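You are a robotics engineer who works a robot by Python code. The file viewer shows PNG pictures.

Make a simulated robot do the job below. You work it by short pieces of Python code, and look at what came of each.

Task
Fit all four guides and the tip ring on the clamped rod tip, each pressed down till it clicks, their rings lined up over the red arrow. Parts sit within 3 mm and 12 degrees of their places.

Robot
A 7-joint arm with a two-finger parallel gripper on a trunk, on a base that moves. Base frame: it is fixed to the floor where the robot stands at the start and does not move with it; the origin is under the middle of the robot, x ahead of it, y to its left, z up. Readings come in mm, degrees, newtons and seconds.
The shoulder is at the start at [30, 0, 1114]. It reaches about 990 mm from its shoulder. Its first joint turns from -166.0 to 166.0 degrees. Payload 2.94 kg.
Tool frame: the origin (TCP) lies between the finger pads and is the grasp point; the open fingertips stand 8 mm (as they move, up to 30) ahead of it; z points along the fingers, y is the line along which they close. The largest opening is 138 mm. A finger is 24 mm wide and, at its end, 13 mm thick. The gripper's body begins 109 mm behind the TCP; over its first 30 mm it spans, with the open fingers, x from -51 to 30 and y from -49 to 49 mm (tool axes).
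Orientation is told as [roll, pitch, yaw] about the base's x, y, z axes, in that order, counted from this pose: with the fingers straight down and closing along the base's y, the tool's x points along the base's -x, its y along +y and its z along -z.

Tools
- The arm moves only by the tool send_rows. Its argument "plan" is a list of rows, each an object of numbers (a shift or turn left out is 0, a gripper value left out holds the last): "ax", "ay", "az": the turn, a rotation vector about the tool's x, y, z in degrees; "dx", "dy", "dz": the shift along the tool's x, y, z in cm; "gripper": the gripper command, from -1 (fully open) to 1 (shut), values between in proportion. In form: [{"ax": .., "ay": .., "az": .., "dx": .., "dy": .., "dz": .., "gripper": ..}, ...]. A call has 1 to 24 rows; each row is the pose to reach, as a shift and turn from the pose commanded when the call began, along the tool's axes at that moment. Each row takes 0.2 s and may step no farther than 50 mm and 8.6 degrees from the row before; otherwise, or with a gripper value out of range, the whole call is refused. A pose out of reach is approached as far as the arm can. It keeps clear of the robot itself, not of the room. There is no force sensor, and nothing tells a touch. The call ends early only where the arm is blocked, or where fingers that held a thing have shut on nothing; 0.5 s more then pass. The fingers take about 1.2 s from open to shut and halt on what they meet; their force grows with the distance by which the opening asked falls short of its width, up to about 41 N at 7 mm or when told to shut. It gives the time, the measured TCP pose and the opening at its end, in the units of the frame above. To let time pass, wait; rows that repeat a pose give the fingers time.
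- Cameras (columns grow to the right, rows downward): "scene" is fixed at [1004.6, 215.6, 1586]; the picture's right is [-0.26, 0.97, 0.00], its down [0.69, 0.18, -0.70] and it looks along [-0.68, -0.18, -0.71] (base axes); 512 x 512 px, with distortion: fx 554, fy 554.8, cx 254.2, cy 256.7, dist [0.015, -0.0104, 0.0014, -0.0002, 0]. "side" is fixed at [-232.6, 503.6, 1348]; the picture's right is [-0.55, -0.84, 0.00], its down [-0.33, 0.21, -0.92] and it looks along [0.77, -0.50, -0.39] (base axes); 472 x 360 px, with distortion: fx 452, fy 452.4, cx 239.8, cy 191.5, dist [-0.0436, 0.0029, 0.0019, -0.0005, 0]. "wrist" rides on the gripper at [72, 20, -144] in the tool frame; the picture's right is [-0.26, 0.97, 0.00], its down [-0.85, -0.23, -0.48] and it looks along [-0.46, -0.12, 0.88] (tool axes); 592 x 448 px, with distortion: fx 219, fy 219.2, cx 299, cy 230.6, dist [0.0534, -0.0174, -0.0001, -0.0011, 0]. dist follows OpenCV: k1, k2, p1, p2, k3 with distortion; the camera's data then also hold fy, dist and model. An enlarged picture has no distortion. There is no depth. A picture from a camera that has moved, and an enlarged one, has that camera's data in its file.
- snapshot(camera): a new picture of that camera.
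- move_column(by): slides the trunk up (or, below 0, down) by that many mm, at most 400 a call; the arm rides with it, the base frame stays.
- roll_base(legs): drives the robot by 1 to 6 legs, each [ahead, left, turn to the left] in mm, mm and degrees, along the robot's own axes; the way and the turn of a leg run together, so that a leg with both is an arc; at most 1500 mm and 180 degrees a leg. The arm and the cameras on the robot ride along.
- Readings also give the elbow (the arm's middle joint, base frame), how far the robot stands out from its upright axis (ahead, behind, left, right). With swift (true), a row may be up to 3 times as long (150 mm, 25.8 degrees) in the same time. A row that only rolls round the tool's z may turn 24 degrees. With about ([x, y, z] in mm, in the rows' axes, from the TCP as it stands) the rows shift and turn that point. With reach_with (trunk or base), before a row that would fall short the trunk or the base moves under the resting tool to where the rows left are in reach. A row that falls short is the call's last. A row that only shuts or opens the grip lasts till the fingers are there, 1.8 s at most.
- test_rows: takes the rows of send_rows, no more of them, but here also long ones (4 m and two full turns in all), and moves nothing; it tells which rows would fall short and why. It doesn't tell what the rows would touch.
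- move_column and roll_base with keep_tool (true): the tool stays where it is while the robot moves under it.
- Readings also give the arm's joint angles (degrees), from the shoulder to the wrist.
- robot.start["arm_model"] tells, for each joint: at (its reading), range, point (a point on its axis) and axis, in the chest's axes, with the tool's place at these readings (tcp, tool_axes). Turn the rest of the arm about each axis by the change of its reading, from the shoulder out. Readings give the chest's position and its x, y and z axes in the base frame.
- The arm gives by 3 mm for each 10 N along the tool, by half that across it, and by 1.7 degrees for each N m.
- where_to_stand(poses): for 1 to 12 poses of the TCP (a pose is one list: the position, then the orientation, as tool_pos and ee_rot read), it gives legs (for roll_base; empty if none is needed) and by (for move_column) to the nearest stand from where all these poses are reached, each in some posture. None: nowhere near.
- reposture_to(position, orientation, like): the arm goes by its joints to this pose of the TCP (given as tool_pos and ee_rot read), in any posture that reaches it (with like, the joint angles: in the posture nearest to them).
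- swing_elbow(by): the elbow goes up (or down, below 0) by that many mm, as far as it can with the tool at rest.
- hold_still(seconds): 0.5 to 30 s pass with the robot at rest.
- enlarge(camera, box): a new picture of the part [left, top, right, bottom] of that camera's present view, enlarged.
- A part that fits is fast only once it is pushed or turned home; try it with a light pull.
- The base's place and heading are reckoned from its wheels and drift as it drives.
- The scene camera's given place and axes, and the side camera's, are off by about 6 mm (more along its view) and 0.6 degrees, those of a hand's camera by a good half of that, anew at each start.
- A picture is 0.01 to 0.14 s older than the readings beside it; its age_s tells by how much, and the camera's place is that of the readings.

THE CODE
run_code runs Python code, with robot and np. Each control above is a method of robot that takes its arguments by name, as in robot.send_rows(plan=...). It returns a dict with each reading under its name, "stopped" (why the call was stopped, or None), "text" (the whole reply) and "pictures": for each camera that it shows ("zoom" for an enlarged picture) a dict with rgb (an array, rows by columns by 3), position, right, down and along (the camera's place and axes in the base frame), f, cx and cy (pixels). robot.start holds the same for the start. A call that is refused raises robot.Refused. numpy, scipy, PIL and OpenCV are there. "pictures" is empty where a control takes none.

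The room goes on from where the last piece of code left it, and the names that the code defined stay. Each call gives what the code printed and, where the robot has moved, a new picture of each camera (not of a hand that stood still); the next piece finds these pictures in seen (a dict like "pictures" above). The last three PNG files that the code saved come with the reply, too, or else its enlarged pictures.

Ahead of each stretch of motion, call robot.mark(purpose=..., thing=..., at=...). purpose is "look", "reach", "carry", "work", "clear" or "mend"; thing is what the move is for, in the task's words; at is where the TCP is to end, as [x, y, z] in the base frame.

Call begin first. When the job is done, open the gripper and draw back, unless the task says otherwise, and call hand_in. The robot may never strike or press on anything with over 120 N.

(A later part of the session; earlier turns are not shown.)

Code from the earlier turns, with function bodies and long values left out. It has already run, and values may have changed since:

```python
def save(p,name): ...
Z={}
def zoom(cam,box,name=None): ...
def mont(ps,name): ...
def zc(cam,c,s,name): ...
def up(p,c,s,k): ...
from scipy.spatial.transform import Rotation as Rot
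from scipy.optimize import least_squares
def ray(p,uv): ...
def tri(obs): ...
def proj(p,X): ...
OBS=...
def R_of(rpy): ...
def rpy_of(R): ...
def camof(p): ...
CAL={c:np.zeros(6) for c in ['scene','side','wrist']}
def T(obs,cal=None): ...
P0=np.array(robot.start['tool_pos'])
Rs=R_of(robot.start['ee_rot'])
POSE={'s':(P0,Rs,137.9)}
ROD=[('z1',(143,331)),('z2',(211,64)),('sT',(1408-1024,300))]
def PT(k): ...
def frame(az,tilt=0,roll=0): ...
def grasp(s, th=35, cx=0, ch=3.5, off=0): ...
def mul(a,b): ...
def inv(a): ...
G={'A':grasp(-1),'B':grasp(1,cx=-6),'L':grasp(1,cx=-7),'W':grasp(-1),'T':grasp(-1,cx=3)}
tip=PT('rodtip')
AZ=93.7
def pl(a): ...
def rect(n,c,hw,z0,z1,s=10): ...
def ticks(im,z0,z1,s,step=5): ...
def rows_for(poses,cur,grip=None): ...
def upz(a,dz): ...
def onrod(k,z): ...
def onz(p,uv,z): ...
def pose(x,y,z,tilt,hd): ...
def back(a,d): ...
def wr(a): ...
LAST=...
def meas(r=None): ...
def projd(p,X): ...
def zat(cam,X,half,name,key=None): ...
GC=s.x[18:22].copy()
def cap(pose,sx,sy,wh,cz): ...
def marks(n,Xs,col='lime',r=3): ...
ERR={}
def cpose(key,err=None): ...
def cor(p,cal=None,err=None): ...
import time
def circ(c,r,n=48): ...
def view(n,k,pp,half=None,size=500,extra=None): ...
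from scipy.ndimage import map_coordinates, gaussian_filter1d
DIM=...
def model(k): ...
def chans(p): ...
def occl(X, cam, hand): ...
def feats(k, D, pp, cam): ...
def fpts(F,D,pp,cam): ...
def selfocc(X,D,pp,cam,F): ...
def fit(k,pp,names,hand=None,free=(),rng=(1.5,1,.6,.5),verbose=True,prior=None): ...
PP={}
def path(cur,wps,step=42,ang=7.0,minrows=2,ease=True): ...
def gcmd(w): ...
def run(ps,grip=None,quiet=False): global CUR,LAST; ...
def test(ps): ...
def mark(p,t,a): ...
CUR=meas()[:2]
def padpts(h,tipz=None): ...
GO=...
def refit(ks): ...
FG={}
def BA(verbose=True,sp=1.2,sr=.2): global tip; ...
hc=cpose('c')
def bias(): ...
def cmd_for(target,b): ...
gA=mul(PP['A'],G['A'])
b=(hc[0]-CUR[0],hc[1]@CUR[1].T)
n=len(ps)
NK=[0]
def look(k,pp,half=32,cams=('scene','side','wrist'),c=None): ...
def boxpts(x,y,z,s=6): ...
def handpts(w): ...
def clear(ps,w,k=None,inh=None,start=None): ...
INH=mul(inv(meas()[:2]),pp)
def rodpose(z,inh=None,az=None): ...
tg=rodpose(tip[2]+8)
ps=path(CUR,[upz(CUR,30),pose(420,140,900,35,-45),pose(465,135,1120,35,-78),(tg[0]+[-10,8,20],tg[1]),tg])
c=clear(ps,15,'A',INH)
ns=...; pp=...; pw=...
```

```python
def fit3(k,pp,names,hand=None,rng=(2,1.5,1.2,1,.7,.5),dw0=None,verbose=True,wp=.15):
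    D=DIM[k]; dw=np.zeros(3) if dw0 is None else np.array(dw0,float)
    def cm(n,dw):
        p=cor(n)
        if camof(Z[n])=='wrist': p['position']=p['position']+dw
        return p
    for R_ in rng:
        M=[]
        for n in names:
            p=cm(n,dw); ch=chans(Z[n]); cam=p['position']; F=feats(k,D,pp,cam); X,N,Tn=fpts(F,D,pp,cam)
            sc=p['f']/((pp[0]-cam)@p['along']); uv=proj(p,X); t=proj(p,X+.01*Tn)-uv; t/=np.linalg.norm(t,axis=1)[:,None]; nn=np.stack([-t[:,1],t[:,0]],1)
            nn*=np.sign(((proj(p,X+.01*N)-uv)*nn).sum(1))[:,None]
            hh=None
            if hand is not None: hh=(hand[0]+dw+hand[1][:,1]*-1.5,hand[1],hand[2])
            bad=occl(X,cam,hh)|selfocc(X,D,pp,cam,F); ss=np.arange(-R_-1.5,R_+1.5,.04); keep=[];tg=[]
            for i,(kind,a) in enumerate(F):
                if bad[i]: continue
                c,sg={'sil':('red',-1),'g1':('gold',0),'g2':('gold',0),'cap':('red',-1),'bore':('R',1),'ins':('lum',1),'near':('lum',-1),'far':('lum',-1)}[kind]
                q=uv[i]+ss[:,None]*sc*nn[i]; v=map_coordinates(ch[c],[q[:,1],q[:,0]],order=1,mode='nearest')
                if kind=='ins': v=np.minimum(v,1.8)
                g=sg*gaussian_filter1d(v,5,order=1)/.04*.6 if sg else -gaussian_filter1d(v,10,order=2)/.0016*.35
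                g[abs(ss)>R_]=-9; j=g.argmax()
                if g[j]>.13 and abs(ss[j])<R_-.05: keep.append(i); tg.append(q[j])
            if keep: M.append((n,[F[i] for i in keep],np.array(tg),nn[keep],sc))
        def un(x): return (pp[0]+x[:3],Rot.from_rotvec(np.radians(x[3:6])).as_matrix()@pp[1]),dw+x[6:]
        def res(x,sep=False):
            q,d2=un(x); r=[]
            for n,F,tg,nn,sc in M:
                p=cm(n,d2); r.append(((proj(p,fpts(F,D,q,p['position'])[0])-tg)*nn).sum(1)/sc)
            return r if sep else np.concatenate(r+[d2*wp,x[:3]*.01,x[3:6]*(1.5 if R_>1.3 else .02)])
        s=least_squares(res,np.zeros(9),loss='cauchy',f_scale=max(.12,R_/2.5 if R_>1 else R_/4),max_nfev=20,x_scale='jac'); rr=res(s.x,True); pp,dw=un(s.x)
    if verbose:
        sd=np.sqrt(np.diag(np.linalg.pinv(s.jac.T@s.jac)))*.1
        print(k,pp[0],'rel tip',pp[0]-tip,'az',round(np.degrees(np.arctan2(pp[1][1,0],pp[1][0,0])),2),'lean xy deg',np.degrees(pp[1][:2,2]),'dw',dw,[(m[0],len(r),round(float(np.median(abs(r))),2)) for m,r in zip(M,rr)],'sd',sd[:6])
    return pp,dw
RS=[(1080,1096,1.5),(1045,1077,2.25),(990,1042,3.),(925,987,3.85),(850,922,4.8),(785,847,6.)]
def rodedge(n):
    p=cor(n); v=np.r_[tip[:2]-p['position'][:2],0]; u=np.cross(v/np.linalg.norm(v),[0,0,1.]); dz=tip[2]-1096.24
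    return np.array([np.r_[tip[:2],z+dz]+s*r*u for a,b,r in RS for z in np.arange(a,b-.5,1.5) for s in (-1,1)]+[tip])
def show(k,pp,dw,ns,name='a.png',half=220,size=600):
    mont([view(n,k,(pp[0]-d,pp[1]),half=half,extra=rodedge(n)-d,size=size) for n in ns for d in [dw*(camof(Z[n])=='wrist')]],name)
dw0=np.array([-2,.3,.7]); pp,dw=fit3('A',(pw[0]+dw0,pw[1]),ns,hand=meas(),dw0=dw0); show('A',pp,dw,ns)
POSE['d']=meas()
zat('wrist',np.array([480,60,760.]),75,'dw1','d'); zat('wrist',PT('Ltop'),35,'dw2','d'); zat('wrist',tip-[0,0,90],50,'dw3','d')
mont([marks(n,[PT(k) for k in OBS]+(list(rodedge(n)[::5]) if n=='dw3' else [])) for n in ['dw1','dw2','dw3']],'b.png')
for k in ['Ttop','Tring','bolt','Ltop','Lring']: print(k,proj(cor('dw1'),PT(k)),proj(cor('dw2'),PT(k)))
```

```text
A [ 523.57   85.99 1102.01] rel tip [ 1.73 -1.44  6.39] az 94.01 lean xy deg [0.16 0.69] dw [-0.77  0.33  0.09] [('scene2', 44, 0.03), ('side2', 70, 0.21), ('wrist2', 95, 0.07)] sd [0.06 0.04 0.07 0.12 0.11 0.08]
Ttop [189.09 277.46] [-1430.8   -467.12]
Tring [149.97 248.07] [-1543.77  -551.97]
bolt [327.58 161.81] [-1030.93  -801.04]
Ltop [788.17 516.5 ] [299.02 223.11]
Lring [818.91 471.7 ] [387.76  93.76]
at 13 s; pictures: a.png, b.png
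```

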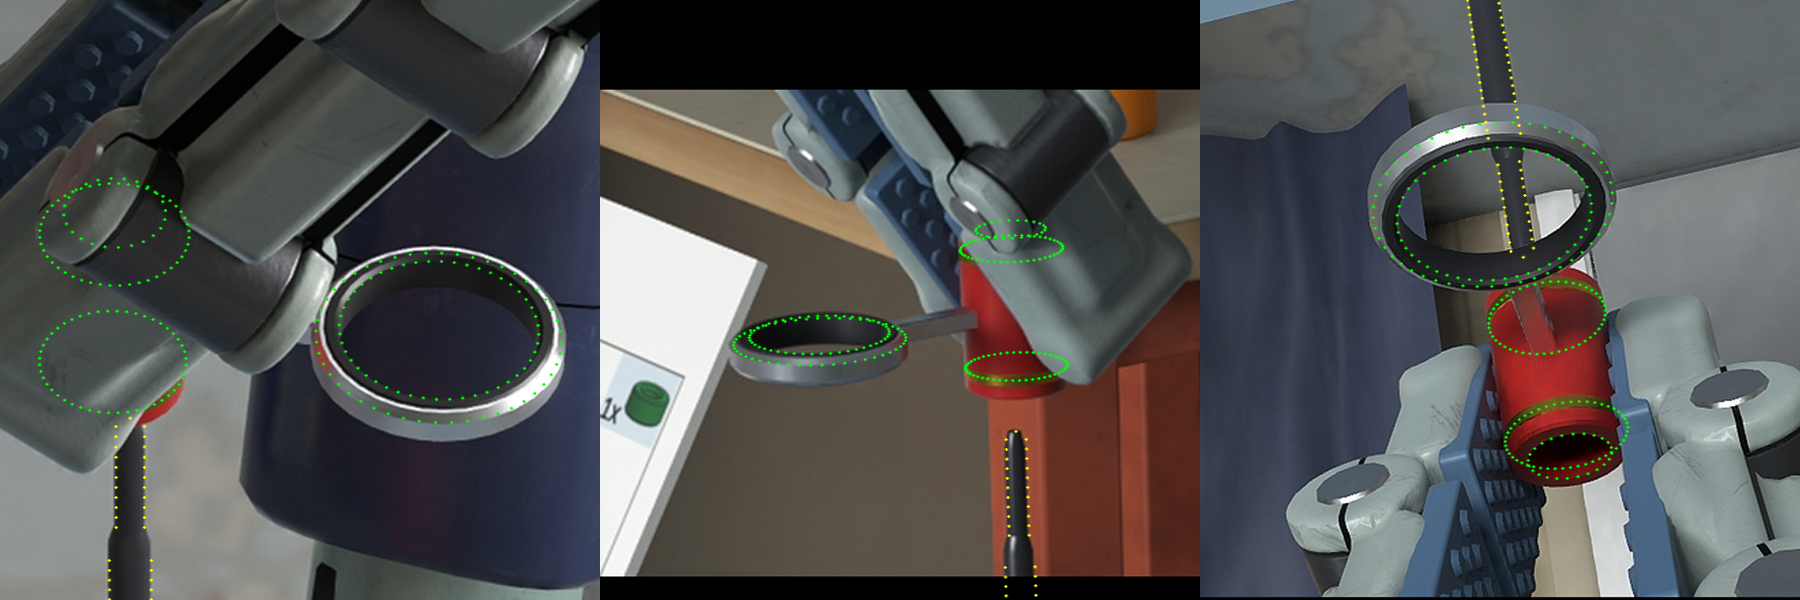

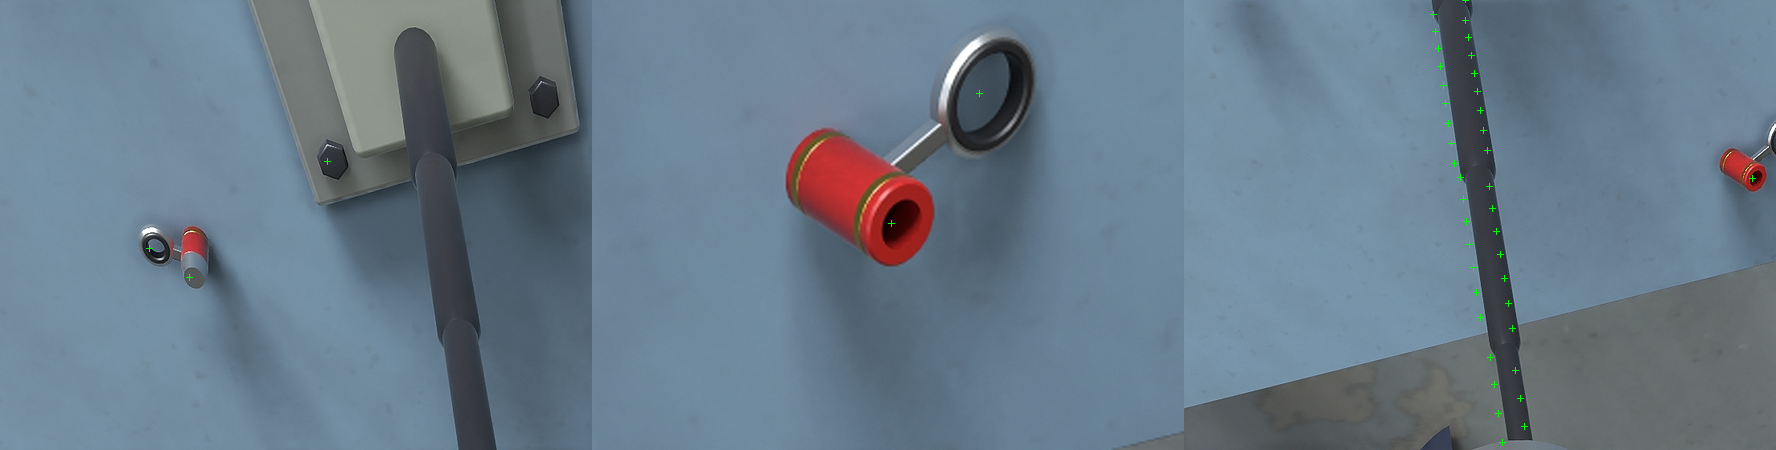

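```python
def rel(pp): return mul(inv(CUR),pp)   # part in the commanded tool frame
INC=rel(pp); INH=mul(inv(meas()[:2]),pp); INW=mul(inv(meas()[:2]),(pp[0]-dw,pp[1]))
def remeasure(k,half=36,name='a.png',cams=('scene','side','wrist'),**kw):
    global pp,dw,ns,INW
    q=mul(meas()[:2],INW); ns=look(k,q,half,cams)
    pp,dw=fit3(k,(q[0]+dw,q[1]),ns,hand=meas(),dw0=dw,**kw); show(k,pp,dw,ns,name)
    I2=mul(inv(meas()[:2]),(pp[0]-dw,pp[1])); print('in hand',I2[0],'shift',I2[0]-INW[0],np.degrees(Rot.from_matrix(I2[1]@INW[1].T).as_rotvec())); INW=I2
a=rodpose(tip[2]+3,INC); tg=rodpose(930,INC)
ps=[a]+path(a,[tg],step=25)
if test(ps+[rodpose(843,INC)]):
    mark('carry','largest guide',rodpose(850,INC)); run(ps); remeasure('A')
```

```text
every row is in reach
t 15.3 at [519.9  93.  963.9] [-0.4, -34.2, -83.8] w 15.3 err [-1.68  1.1  -0.92] [ 0.24  0.11 -0.13] q [29.1, 64.2, 60.4, 94.3, 93.9, -87.8, -38.5] elbow [283.8, 20.0, 1342.2] chest [-49.1, 152.3, 1200.4]
A [520.63  86.99 931.05] rel tip [  -1.22   -0.44 -164.57] az 93.66 lean xy deg [ 0.3  -0.49] dw [ 0.63 -0.72  0.71] [('scene3', 50, 0.04), ('side3', 71, 0.12), ('wrist3', 92, 0.08)] sd [0.05 0.03 0.05 0.09 0.11 0.07]
in hand [14.5  -0.26 30.71] shift [-0.72 -1.48 -0.36] [ 0.05  0.19 -0.21]
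at 15 s; pictures: scene, wrist, side, a.png
```

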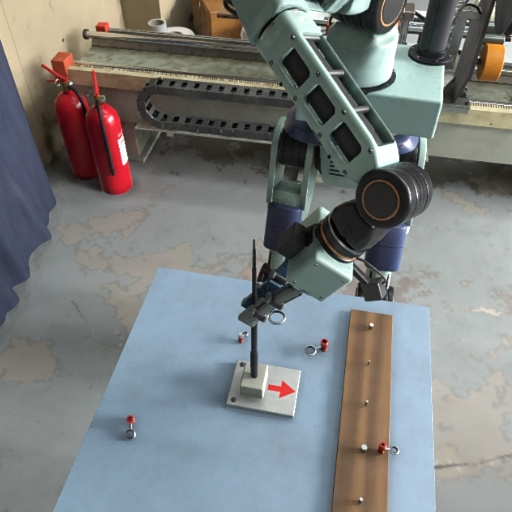

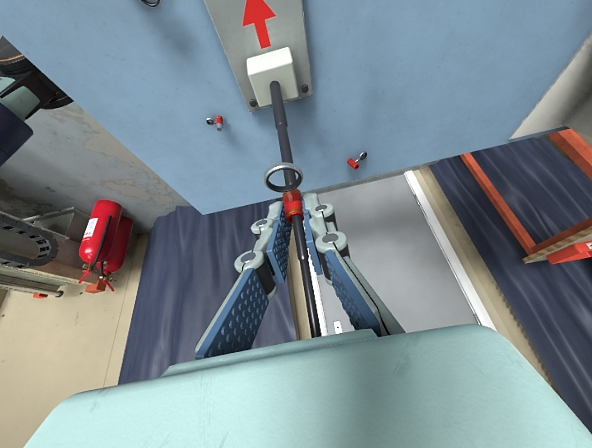

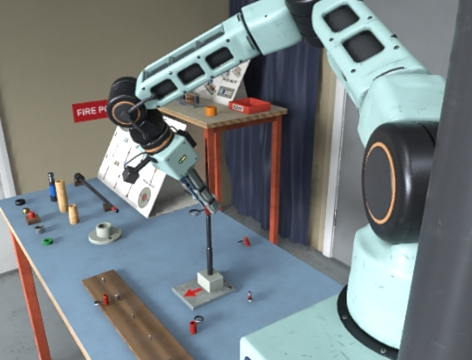

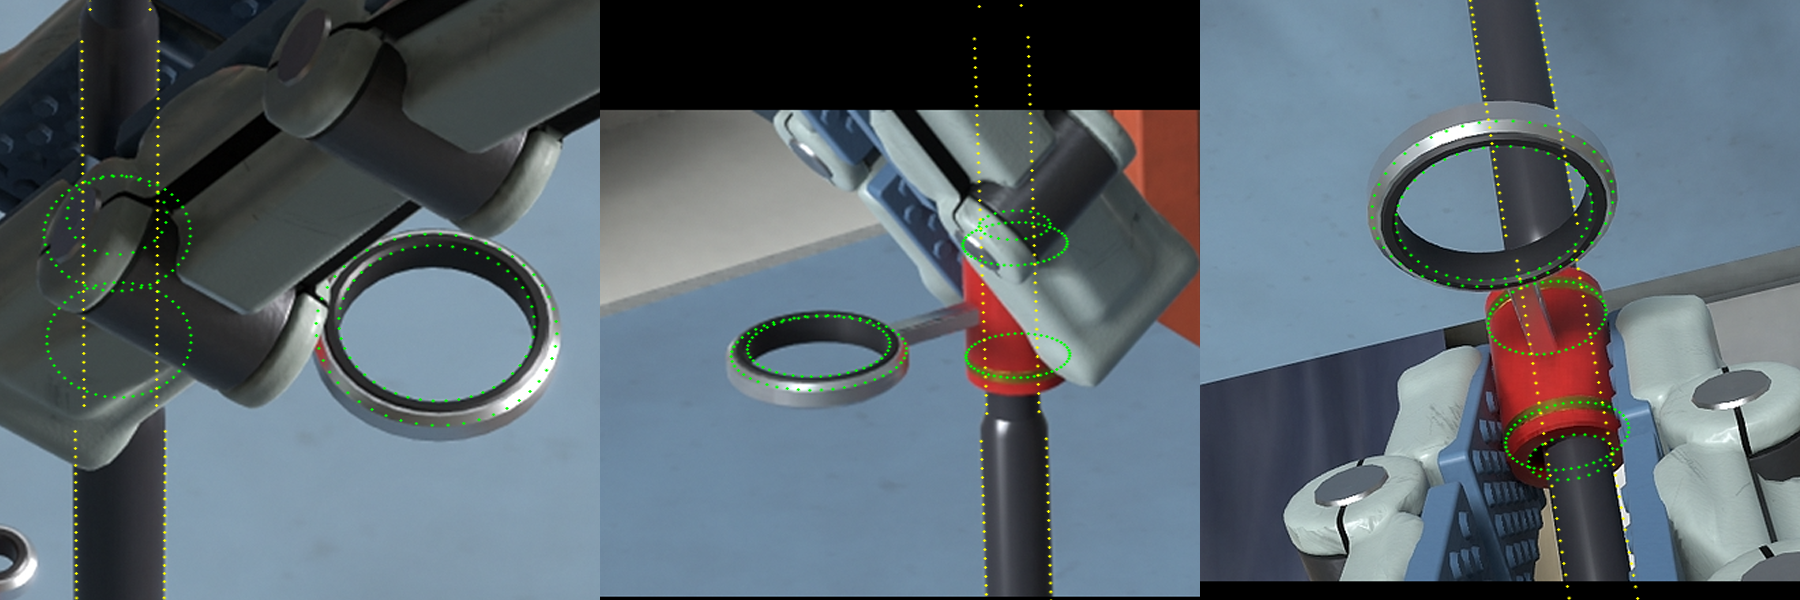

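```python
w0p=robot.start['pictures']['wrist']
def campose(p): return np.array(p['position']),Rot.from_matrix(np.array([p['right'],p['down'],p['along']]).T).as_matrix()
T_CT=mul(inv(campose(w0p)),(P0,Rs))
def hand():
    p=robot.snapshot(camera='wrist')['pictures']['wrist']; P,R=mul(campose(p),T_CT); return P,R,LAST['width']
print(hand()[0],meas()[0],CUR[0])
INW=mul(inv(hand()[:2]),(pp[0]-dw,pp[1])); print(INW[0])
def remeasure(k,half=36,name='a.png',cams=('scene','side','wrist'),use=None,**kw):
    global pp,dw,ns,INW
    h=hand(); q=mul(h[:2],INW); ns=look(k,q,half,cams); dw=np.zeros(3)
    pp,dw=fit3(k,q,[ns[i] for i in use] if use else ns,hand=h,**kw); show(k,pp,dw,ns,name)
    I2=mul(inv(h[:2]),(pp[0]-dw,pp[1])); print('hand-cmd',h[0]+dw-CUR[0],'in hand',I2[0],'shift',I2[0]-INW[0],np.degrees(Rot.from_matrix(I2[1]@INW[1].T).as_rotvec())); INW=I2
SEAT={'A':849.8,'B':924.7,'L':989.6,'W':1044.6,'T':1079.6}
def press(k,over):
    p=rodpose(SEAT[k]-over,INC); h=p[1][:,2]*[1,1,0]; h/=np.linalg.norm(h); return p[0]+h*.25*over,p[1]
INC=rel(pp)
a=rodpose(927,INC); b_=rodpose(920,INC); tg=rodpose(SEAT['A']+4,INC)
ps=[a,b_]+path(b_,[tg],step=20)
run(ps)
mark('work','largest guide',press('A',5)); run([press('A',o) for o in (0,2.5,5)]); remeasure('A')
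```

```text
[519.05  91.79 964.02] [519.9  93.  963.9] [521.58  91.9  964.82]
[15.49  0.68 30.19]
t 17.0 at [521.9  92.8 885.4] [-0.3, -35.0, -83.8] w 15.3 err [-0.72  0.17 -2.13] [-0.06  0.23 -0.11] q [26.1, 71.6, 55.1, 92.3, 88.2, -84.2, -34.1] elbow [305.8, 24.2, 1291.8] chest [-49.2, 152.3, 1199.6]
t 17.8 at [522.4  92.6 883.8] [-0.1, -35.0, -83.7] w 15.3 err [-0.35  1.21  5.27] [-0.04  0.07  0.1 ] q [25.9, 72.1, 54.7, 91.9, 87.9, -83.9, -34.1] elbow [309.0, 25.8, 1291.9] chest [-50.1, 152.3, 1200.0]
A [521.66  87.41 850.19] rel tip [  -0.19   -0.03 -245.43] az 93.56 lean xy deg [0.07 0.16] dw [ 0.59 -0.79 -0.63] [('scene4', 41, 0.04), ('side4', 70, 0.11), ('wrist4', 93, 0.08)] sd [0.06 0.03 0.05 0.1  0.12 0.08]
hand-cmd [-2.17  0.52  5.23] in hand [15.44  0.66 30.15] shift [-0.06 -0.02 -0.04] [0.08 0.02 0.08]
at 18 s; pictures: scene, wrist, side, a.png
```

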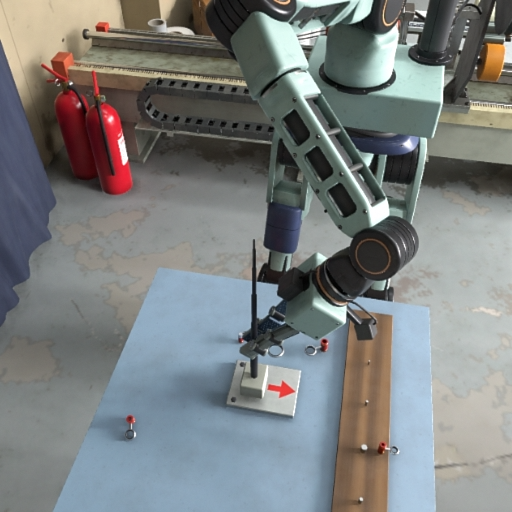

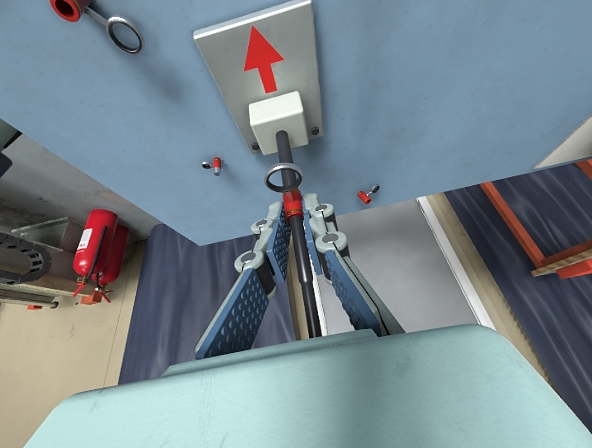

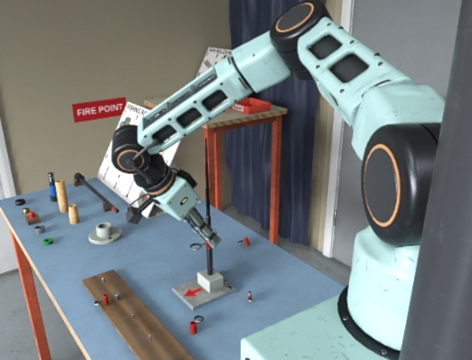

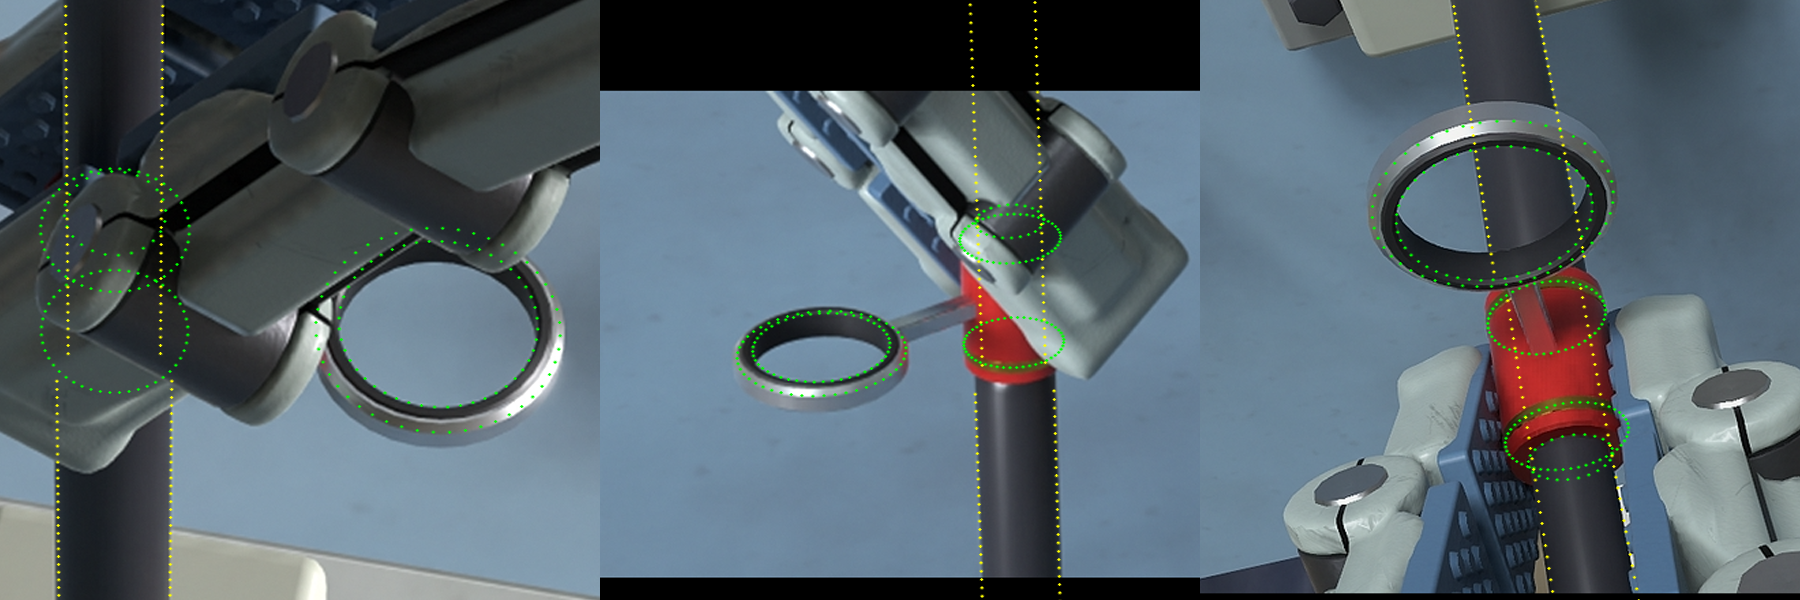

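```python
mark('work','largest guide',press('A',-3.3)); run([press('A',o) for o in (0,-3.3)]); remeasure('A')
```

```text
t 18.7 at [522.1  94.2 886.4] [-0.1, -35.0, -83.7] w 15.3 err [-0.43  0.75 -0.43] [-0.04  0.07  0.1 ] q [26.0, 71.5, 54.8, 92.3, 88.3, -84.0, -34.0] elbow [306.1, 26.6, 1294.4] chest [-49.3, 152.2, 1199.6]
A [521.12  87.8  852.41] rel tip [  -0.72    0.36 -243.22] az 93.63 lean xy deg [ 0.19 -0.09] dw [ 0.04 -0.91  0.2 ] [('scene5', 41, 0.06), ('side5', 66, 0.16), ('wrist5', 97, 0.08)] sd [0.07 0.05 0.05 0.1  0.12 0.08]
hand-cmd [-2.46 -1.49 -0.99] in hand [15.55  0.73 29.89] shift [ 0.12  0.07 -0.26] [-0.03  0.11 -0.04]
at 19 s; pictures: scene, wrist, side, a.png
```

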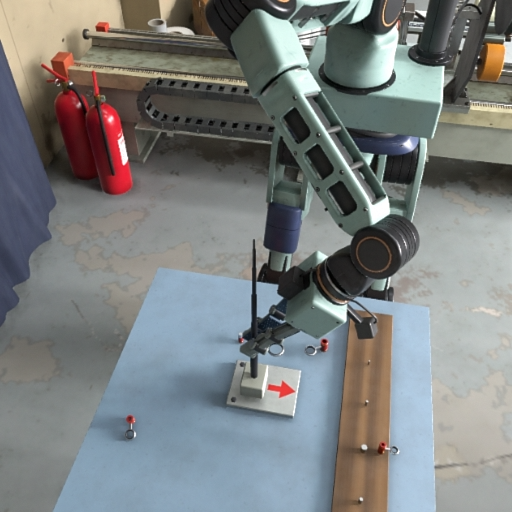

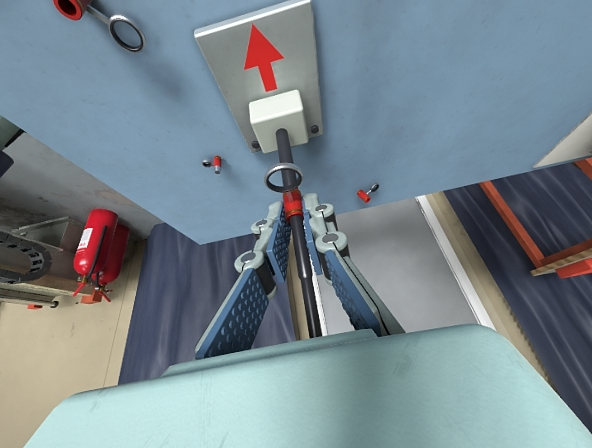

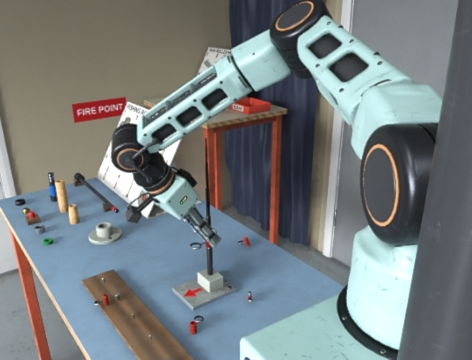

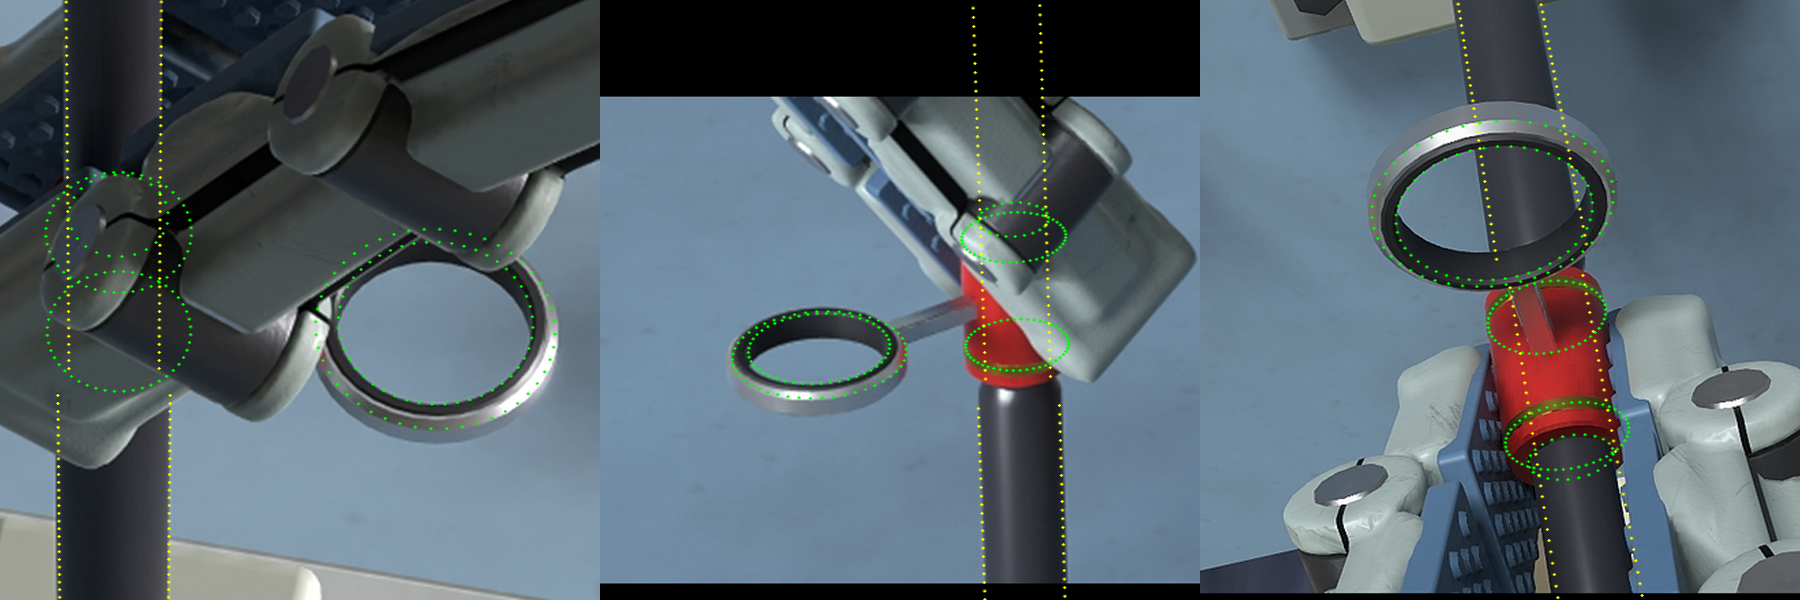

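```python
tg=upz(press('A',-2),4.5); mark('work','largest guide',tg); run([tg]); remeasure('A')
```

```text
t 19.2 at [522.4  93.6 889.4] [-0.2, -34.8, -83.7] w 15.3 err [-0.16  0.47 -0.63] [0.15 0.17 0.04] q [26.1, 71.2, 55.0, 92.4, 88.5, -84.0, -34.2] elbow [302.2, 26.6, 1297.5] chest [-49.2, 152.3, 1199.6]
A [521.6   87.77 855.39] rel tip [  -0.24    0.34 -240.23] az 93.59 lean xy deg [ 0.27 -0.07] dw [ 0.04 -1.05  0.07] [('scene6', 43, 0.03), ('side6', 70, 0.13), ('wrist6', 95, 0.08)] sd [0.06 0.04 0.05 0.1  0.11 0.08]
hand-cmd [-1.95 -0.99 -1.06] in hand [15.47  0.63 30.13] shift [-0.09 -0.1   0.24] [ 0.13 -0.02  0.04]
at 19 s; pictures: scene, wrist, side, a.png
```

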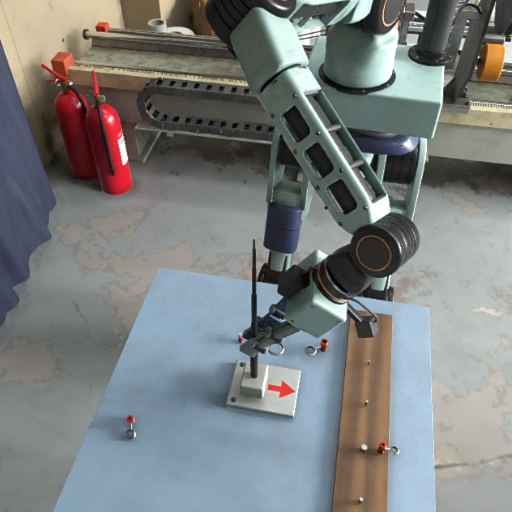

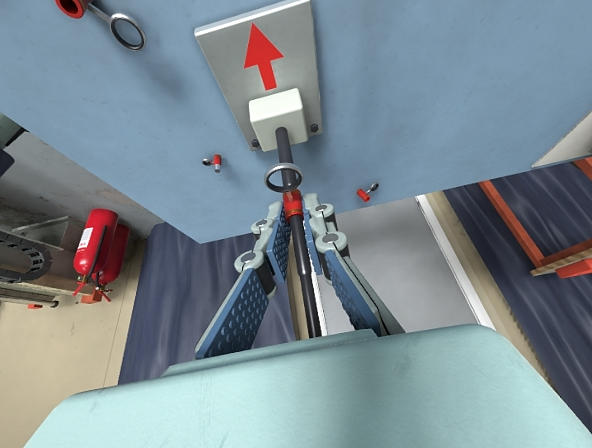

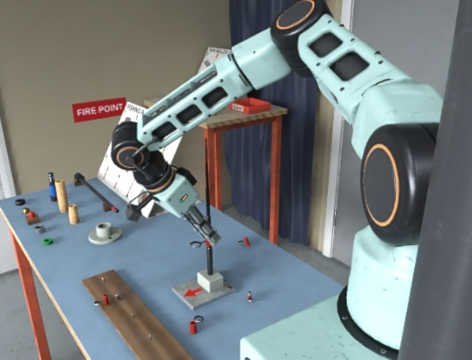

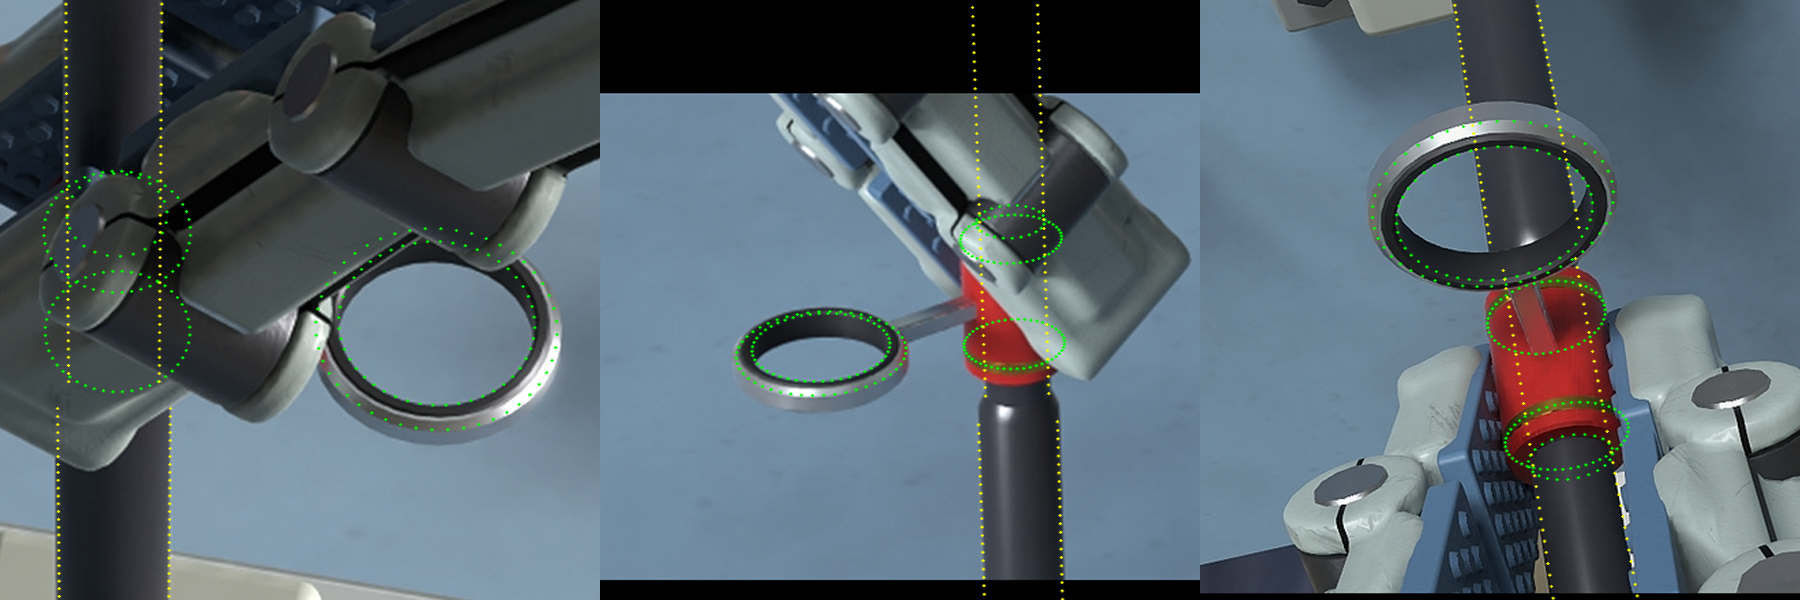

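```python
def quick(k):
    global pp,dw,ns
    h=hand(); q=mul(h[:2],INW); ns=look(k,q,36); pp,dw=fit3(k,q,ns,hand=h,verbose=False); I2=mul(inv(h[:2]),(pp[0]-dw,pp[1]))
    c=mul(CUR,INC)[0]
    print('cmd',c-np.r_[tip[:2],0],'part',pp[0]-np.r_[tip[:2],0],'az',round(np.degrees(np.arctan2(pp[1][1,0],pp[1][0,0])),2),'lean',np.degrees(pp[1][:2,2]),'slip',h[1]@(I2[0]-INW[0]),'err',meas()[0]-CUR[0],'w',LAST['width'])
mark('mend','largest guide',press('A',9))
run([rodpose(863,INC),rodpose(863,INC),rodpose(857,INC),rodpose(852.3,INC)],quiet=True); quick('A')
for o in (0,2,5,9):
    run([press('A',o)],quiet=True); quick('A')
show('A',pp,dw,ns)
```

```text
cmd [  0.    0.  852.3] part [ -0.09  -0.02 852.48] az 93.49 lean [0.21 0.14] slip [0.04 0.22 0.21] err [-0.42 -0.23 -0.63] w 15.3
cmd [  0.    0.  849.8] part [ -0.15  -0.09 850.95] az 93.51 lean [ 0.21 -0.06] slip [0.06 0.25 0.21] err [ 0.18  0.17 -0.63] w 15.3
cmd [  0.05  -0.5  847.8 ] part [ -0.24  -0.04 850.09] az 93.53 lean [0.16 0.06] slip [0.04 0.25 0.21] err [-0.87 -0.93  2.07] w 15.3
cmd [  0.13  -1.24 844.8 ] part [ -0.24  -0.05 850.09] az 93.51 lean [0.07 0.1 ] slip [0.05 0.28 0.24] err [-1.05 -0.19  5.07] w 15.3
cmd [  0.24  -2.24 840.8 ] part [ -0.21  -0.04 850.07] az 93.57 lean [0.1  0.07] slip [0.03 0.35 0.26] err [-1.16  0.91  9.07] w 15.3
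at 22 s; pictures: scene, wrist, side, a.png
```

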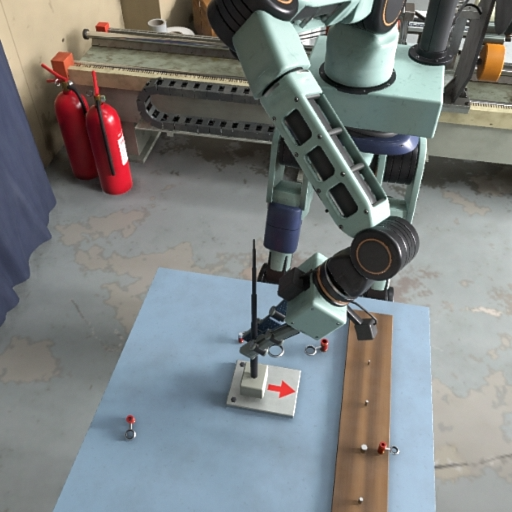

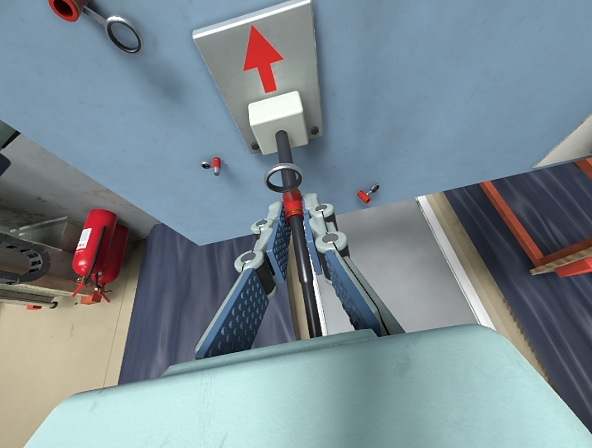

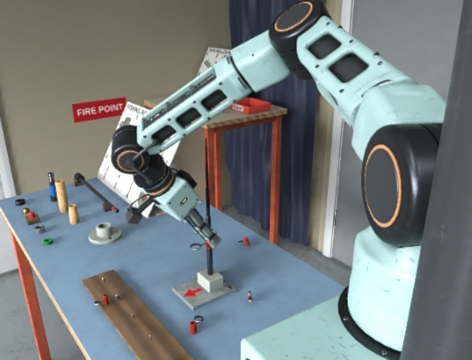

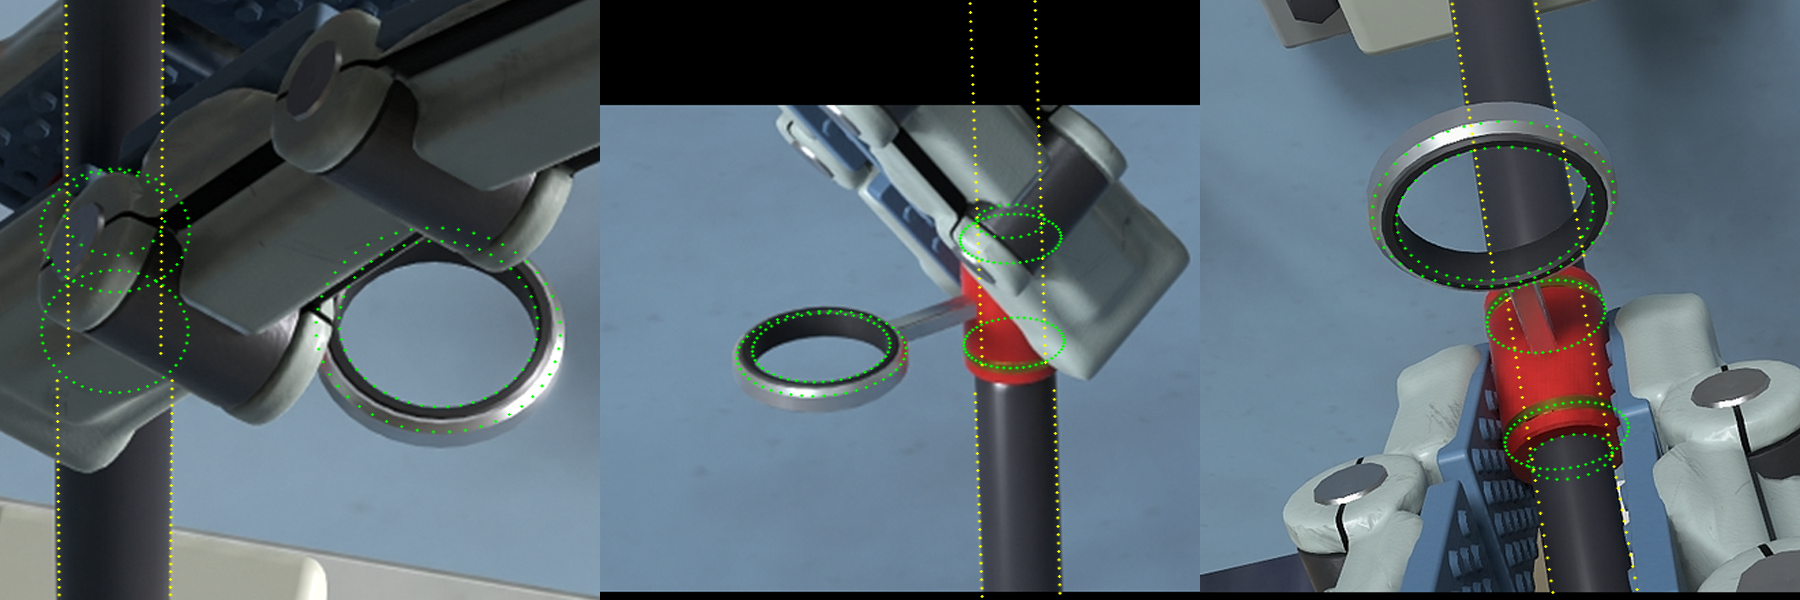

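```python
SEAT={k:v+.3 for k,v in SEAT.items()}
mark('work','largest guide',press('A',-1.7))
run([press('A',3),press('A',0),press('A',-1.7),press('A',-1.7)],quiet=True); quick('A'); time.sleep(1); quick('A'); print(LAST['t'],robot.snapshot(camera='side')['text'])
```

```text
cmd [ -0.05   0.42 851.8 ] part [ -0.18  -0.06 850.13] az 93.59 lean [ 0.18 -0.01] slip [0.05 0.45 0.38] err [-0.77 -1.85 -1.93] w 15.3
cmd [ -0.05   0.42 851.8 ] part [ -0.18  -0.05 850.09] az 93.6 lean [ 0.17 -0.06] slip [0.05 0.43 0.33] err [-0.77 -1.85 -1.93] w 15.3
23.2 taken
at 23 s; pictures: scene, wrist, side, 198_zoom.png, 199_zoom.png, 201_zoom.png
```

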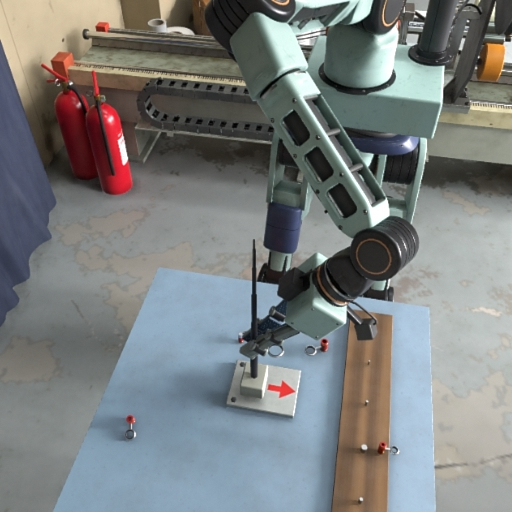

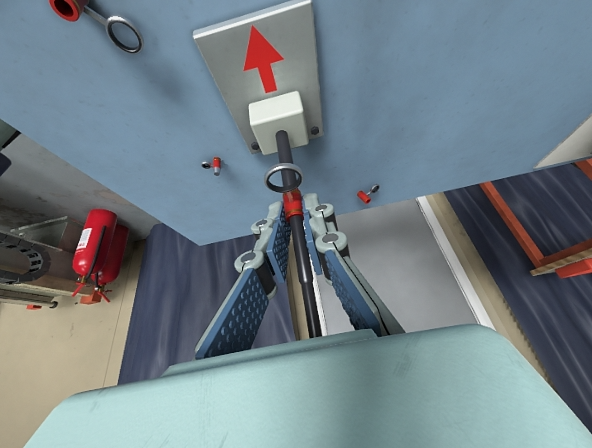

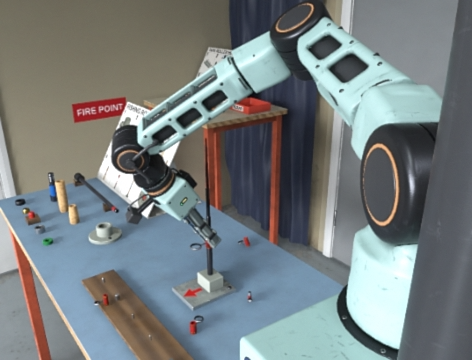

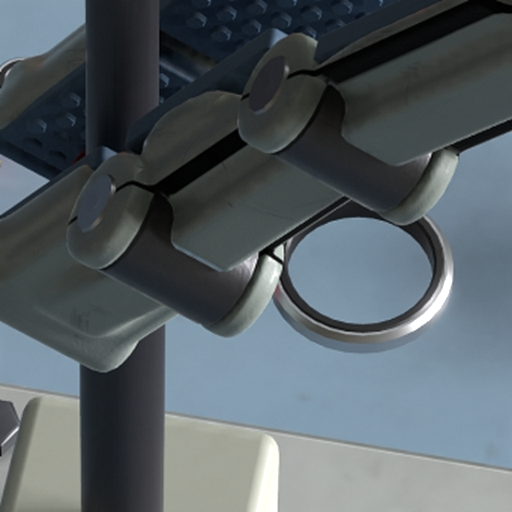

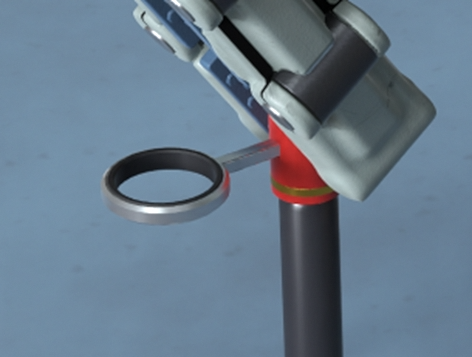

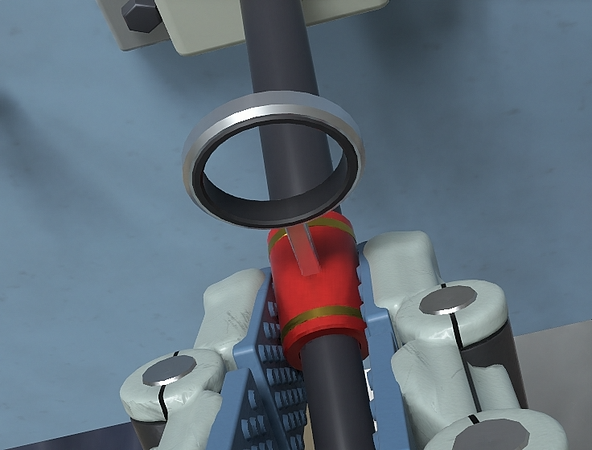

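```python
for o in (-2.3,-2.7,-3.1):
    run([press('A',o)],quiet=True); quick('A')
    if pp[0][2]>SEAT['A']+.4: break
show('A',pp,dw,ns)
```

```text
cmd [ -0.06   0.57 852.4 ] part [ -0.25   0.01 850.05] az 93.48 lean [ 0.18 -0.13] slip [0.06 0.48 0.32] err [-0.75 -2.   -2.53] w 15.3
cmd [ -0.07   0.67 852.8 ] part [ -0.32   0.36 852.42] az 93.47 lean [ 0.22 -0.17] slip [0.02 0.11 0.06] err [ 0.06  0.9  -0.33] w 15.3
at 24 s; pictures: scene, wrist, side, a.png
```

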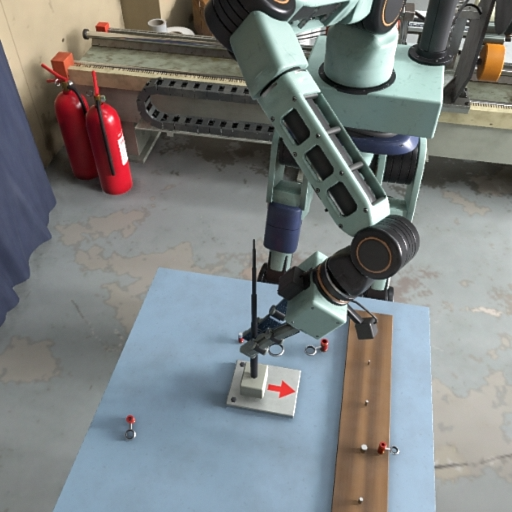

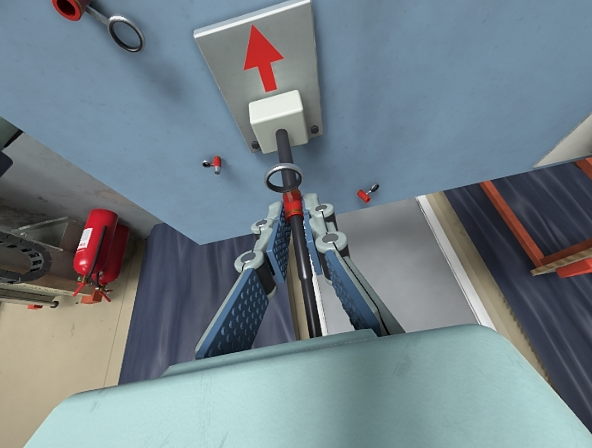

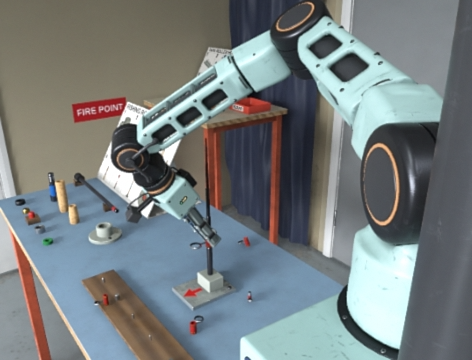

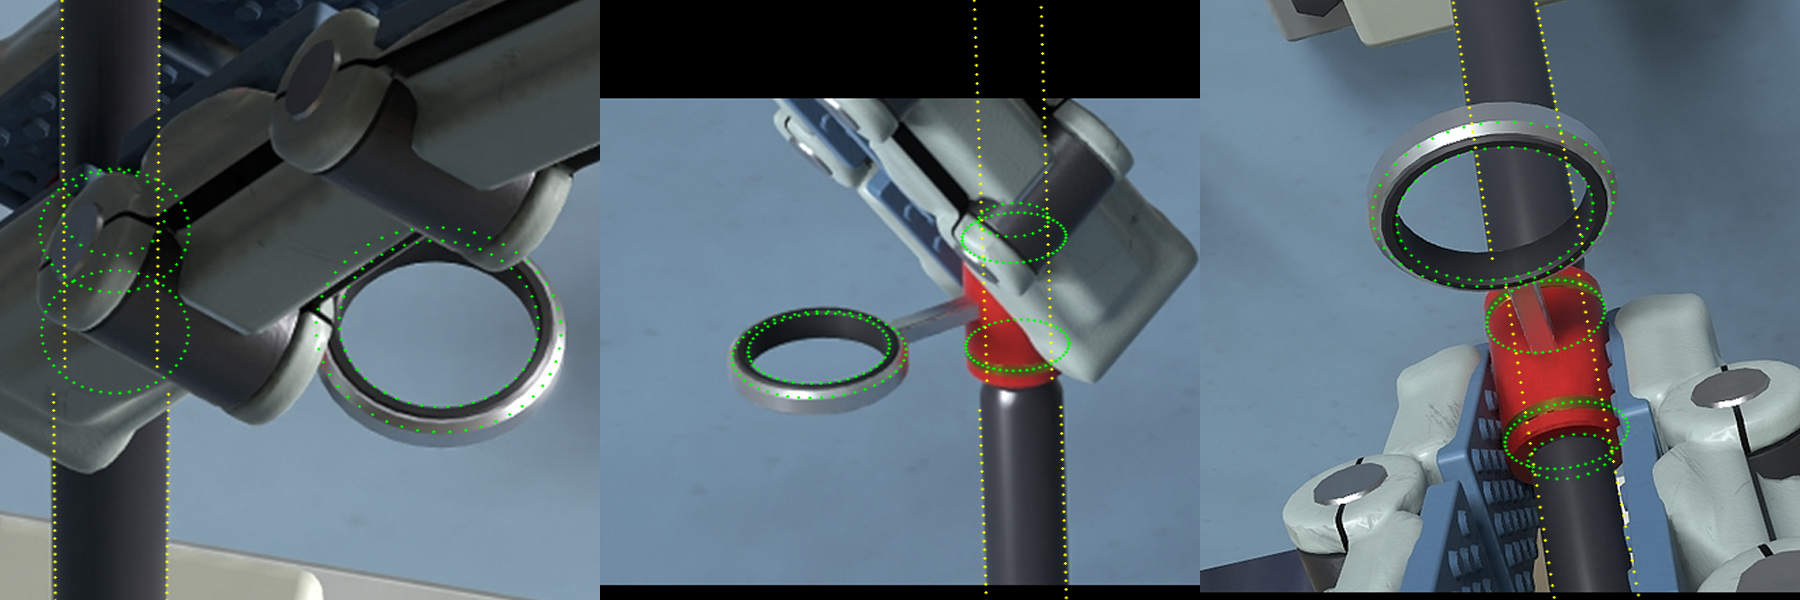

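```python
mark('mend','largest guide',press('A',5.5))
run([rodpose(863,INC),rodpose(863,INC),rodpose(856,INC),press('A',0),press('A',3),press('A',5.5),press('A',5.5)],quiet=True); quick('A')
mark('work','largest guide',press('A',-1.5))
run([press('A',1),press('A',-.7),press('A',-1.5)],quiet=True); quick('A'); show('A',pp,dw,ns)
```

```text
cmd [  0.15  -1.37 844.6 ] part [ -0.2    0.03 849.99] az 93.44 lean [ 0.07 -0.09] slip [0.07 0.46 0.31] err [-0.96  1.44  5.17] w 15.3
cmd [ -0.04   0.37 851.6 ] part [ -0.2    0.04 850.02] az 93.45 lean [ 0.17 -0.19] slip [0.07 0.39 0.24] err [-0.68 -0.4  -1.83] w 15.3
at 26 s; pictures: scene, wrist, side, a.png
```

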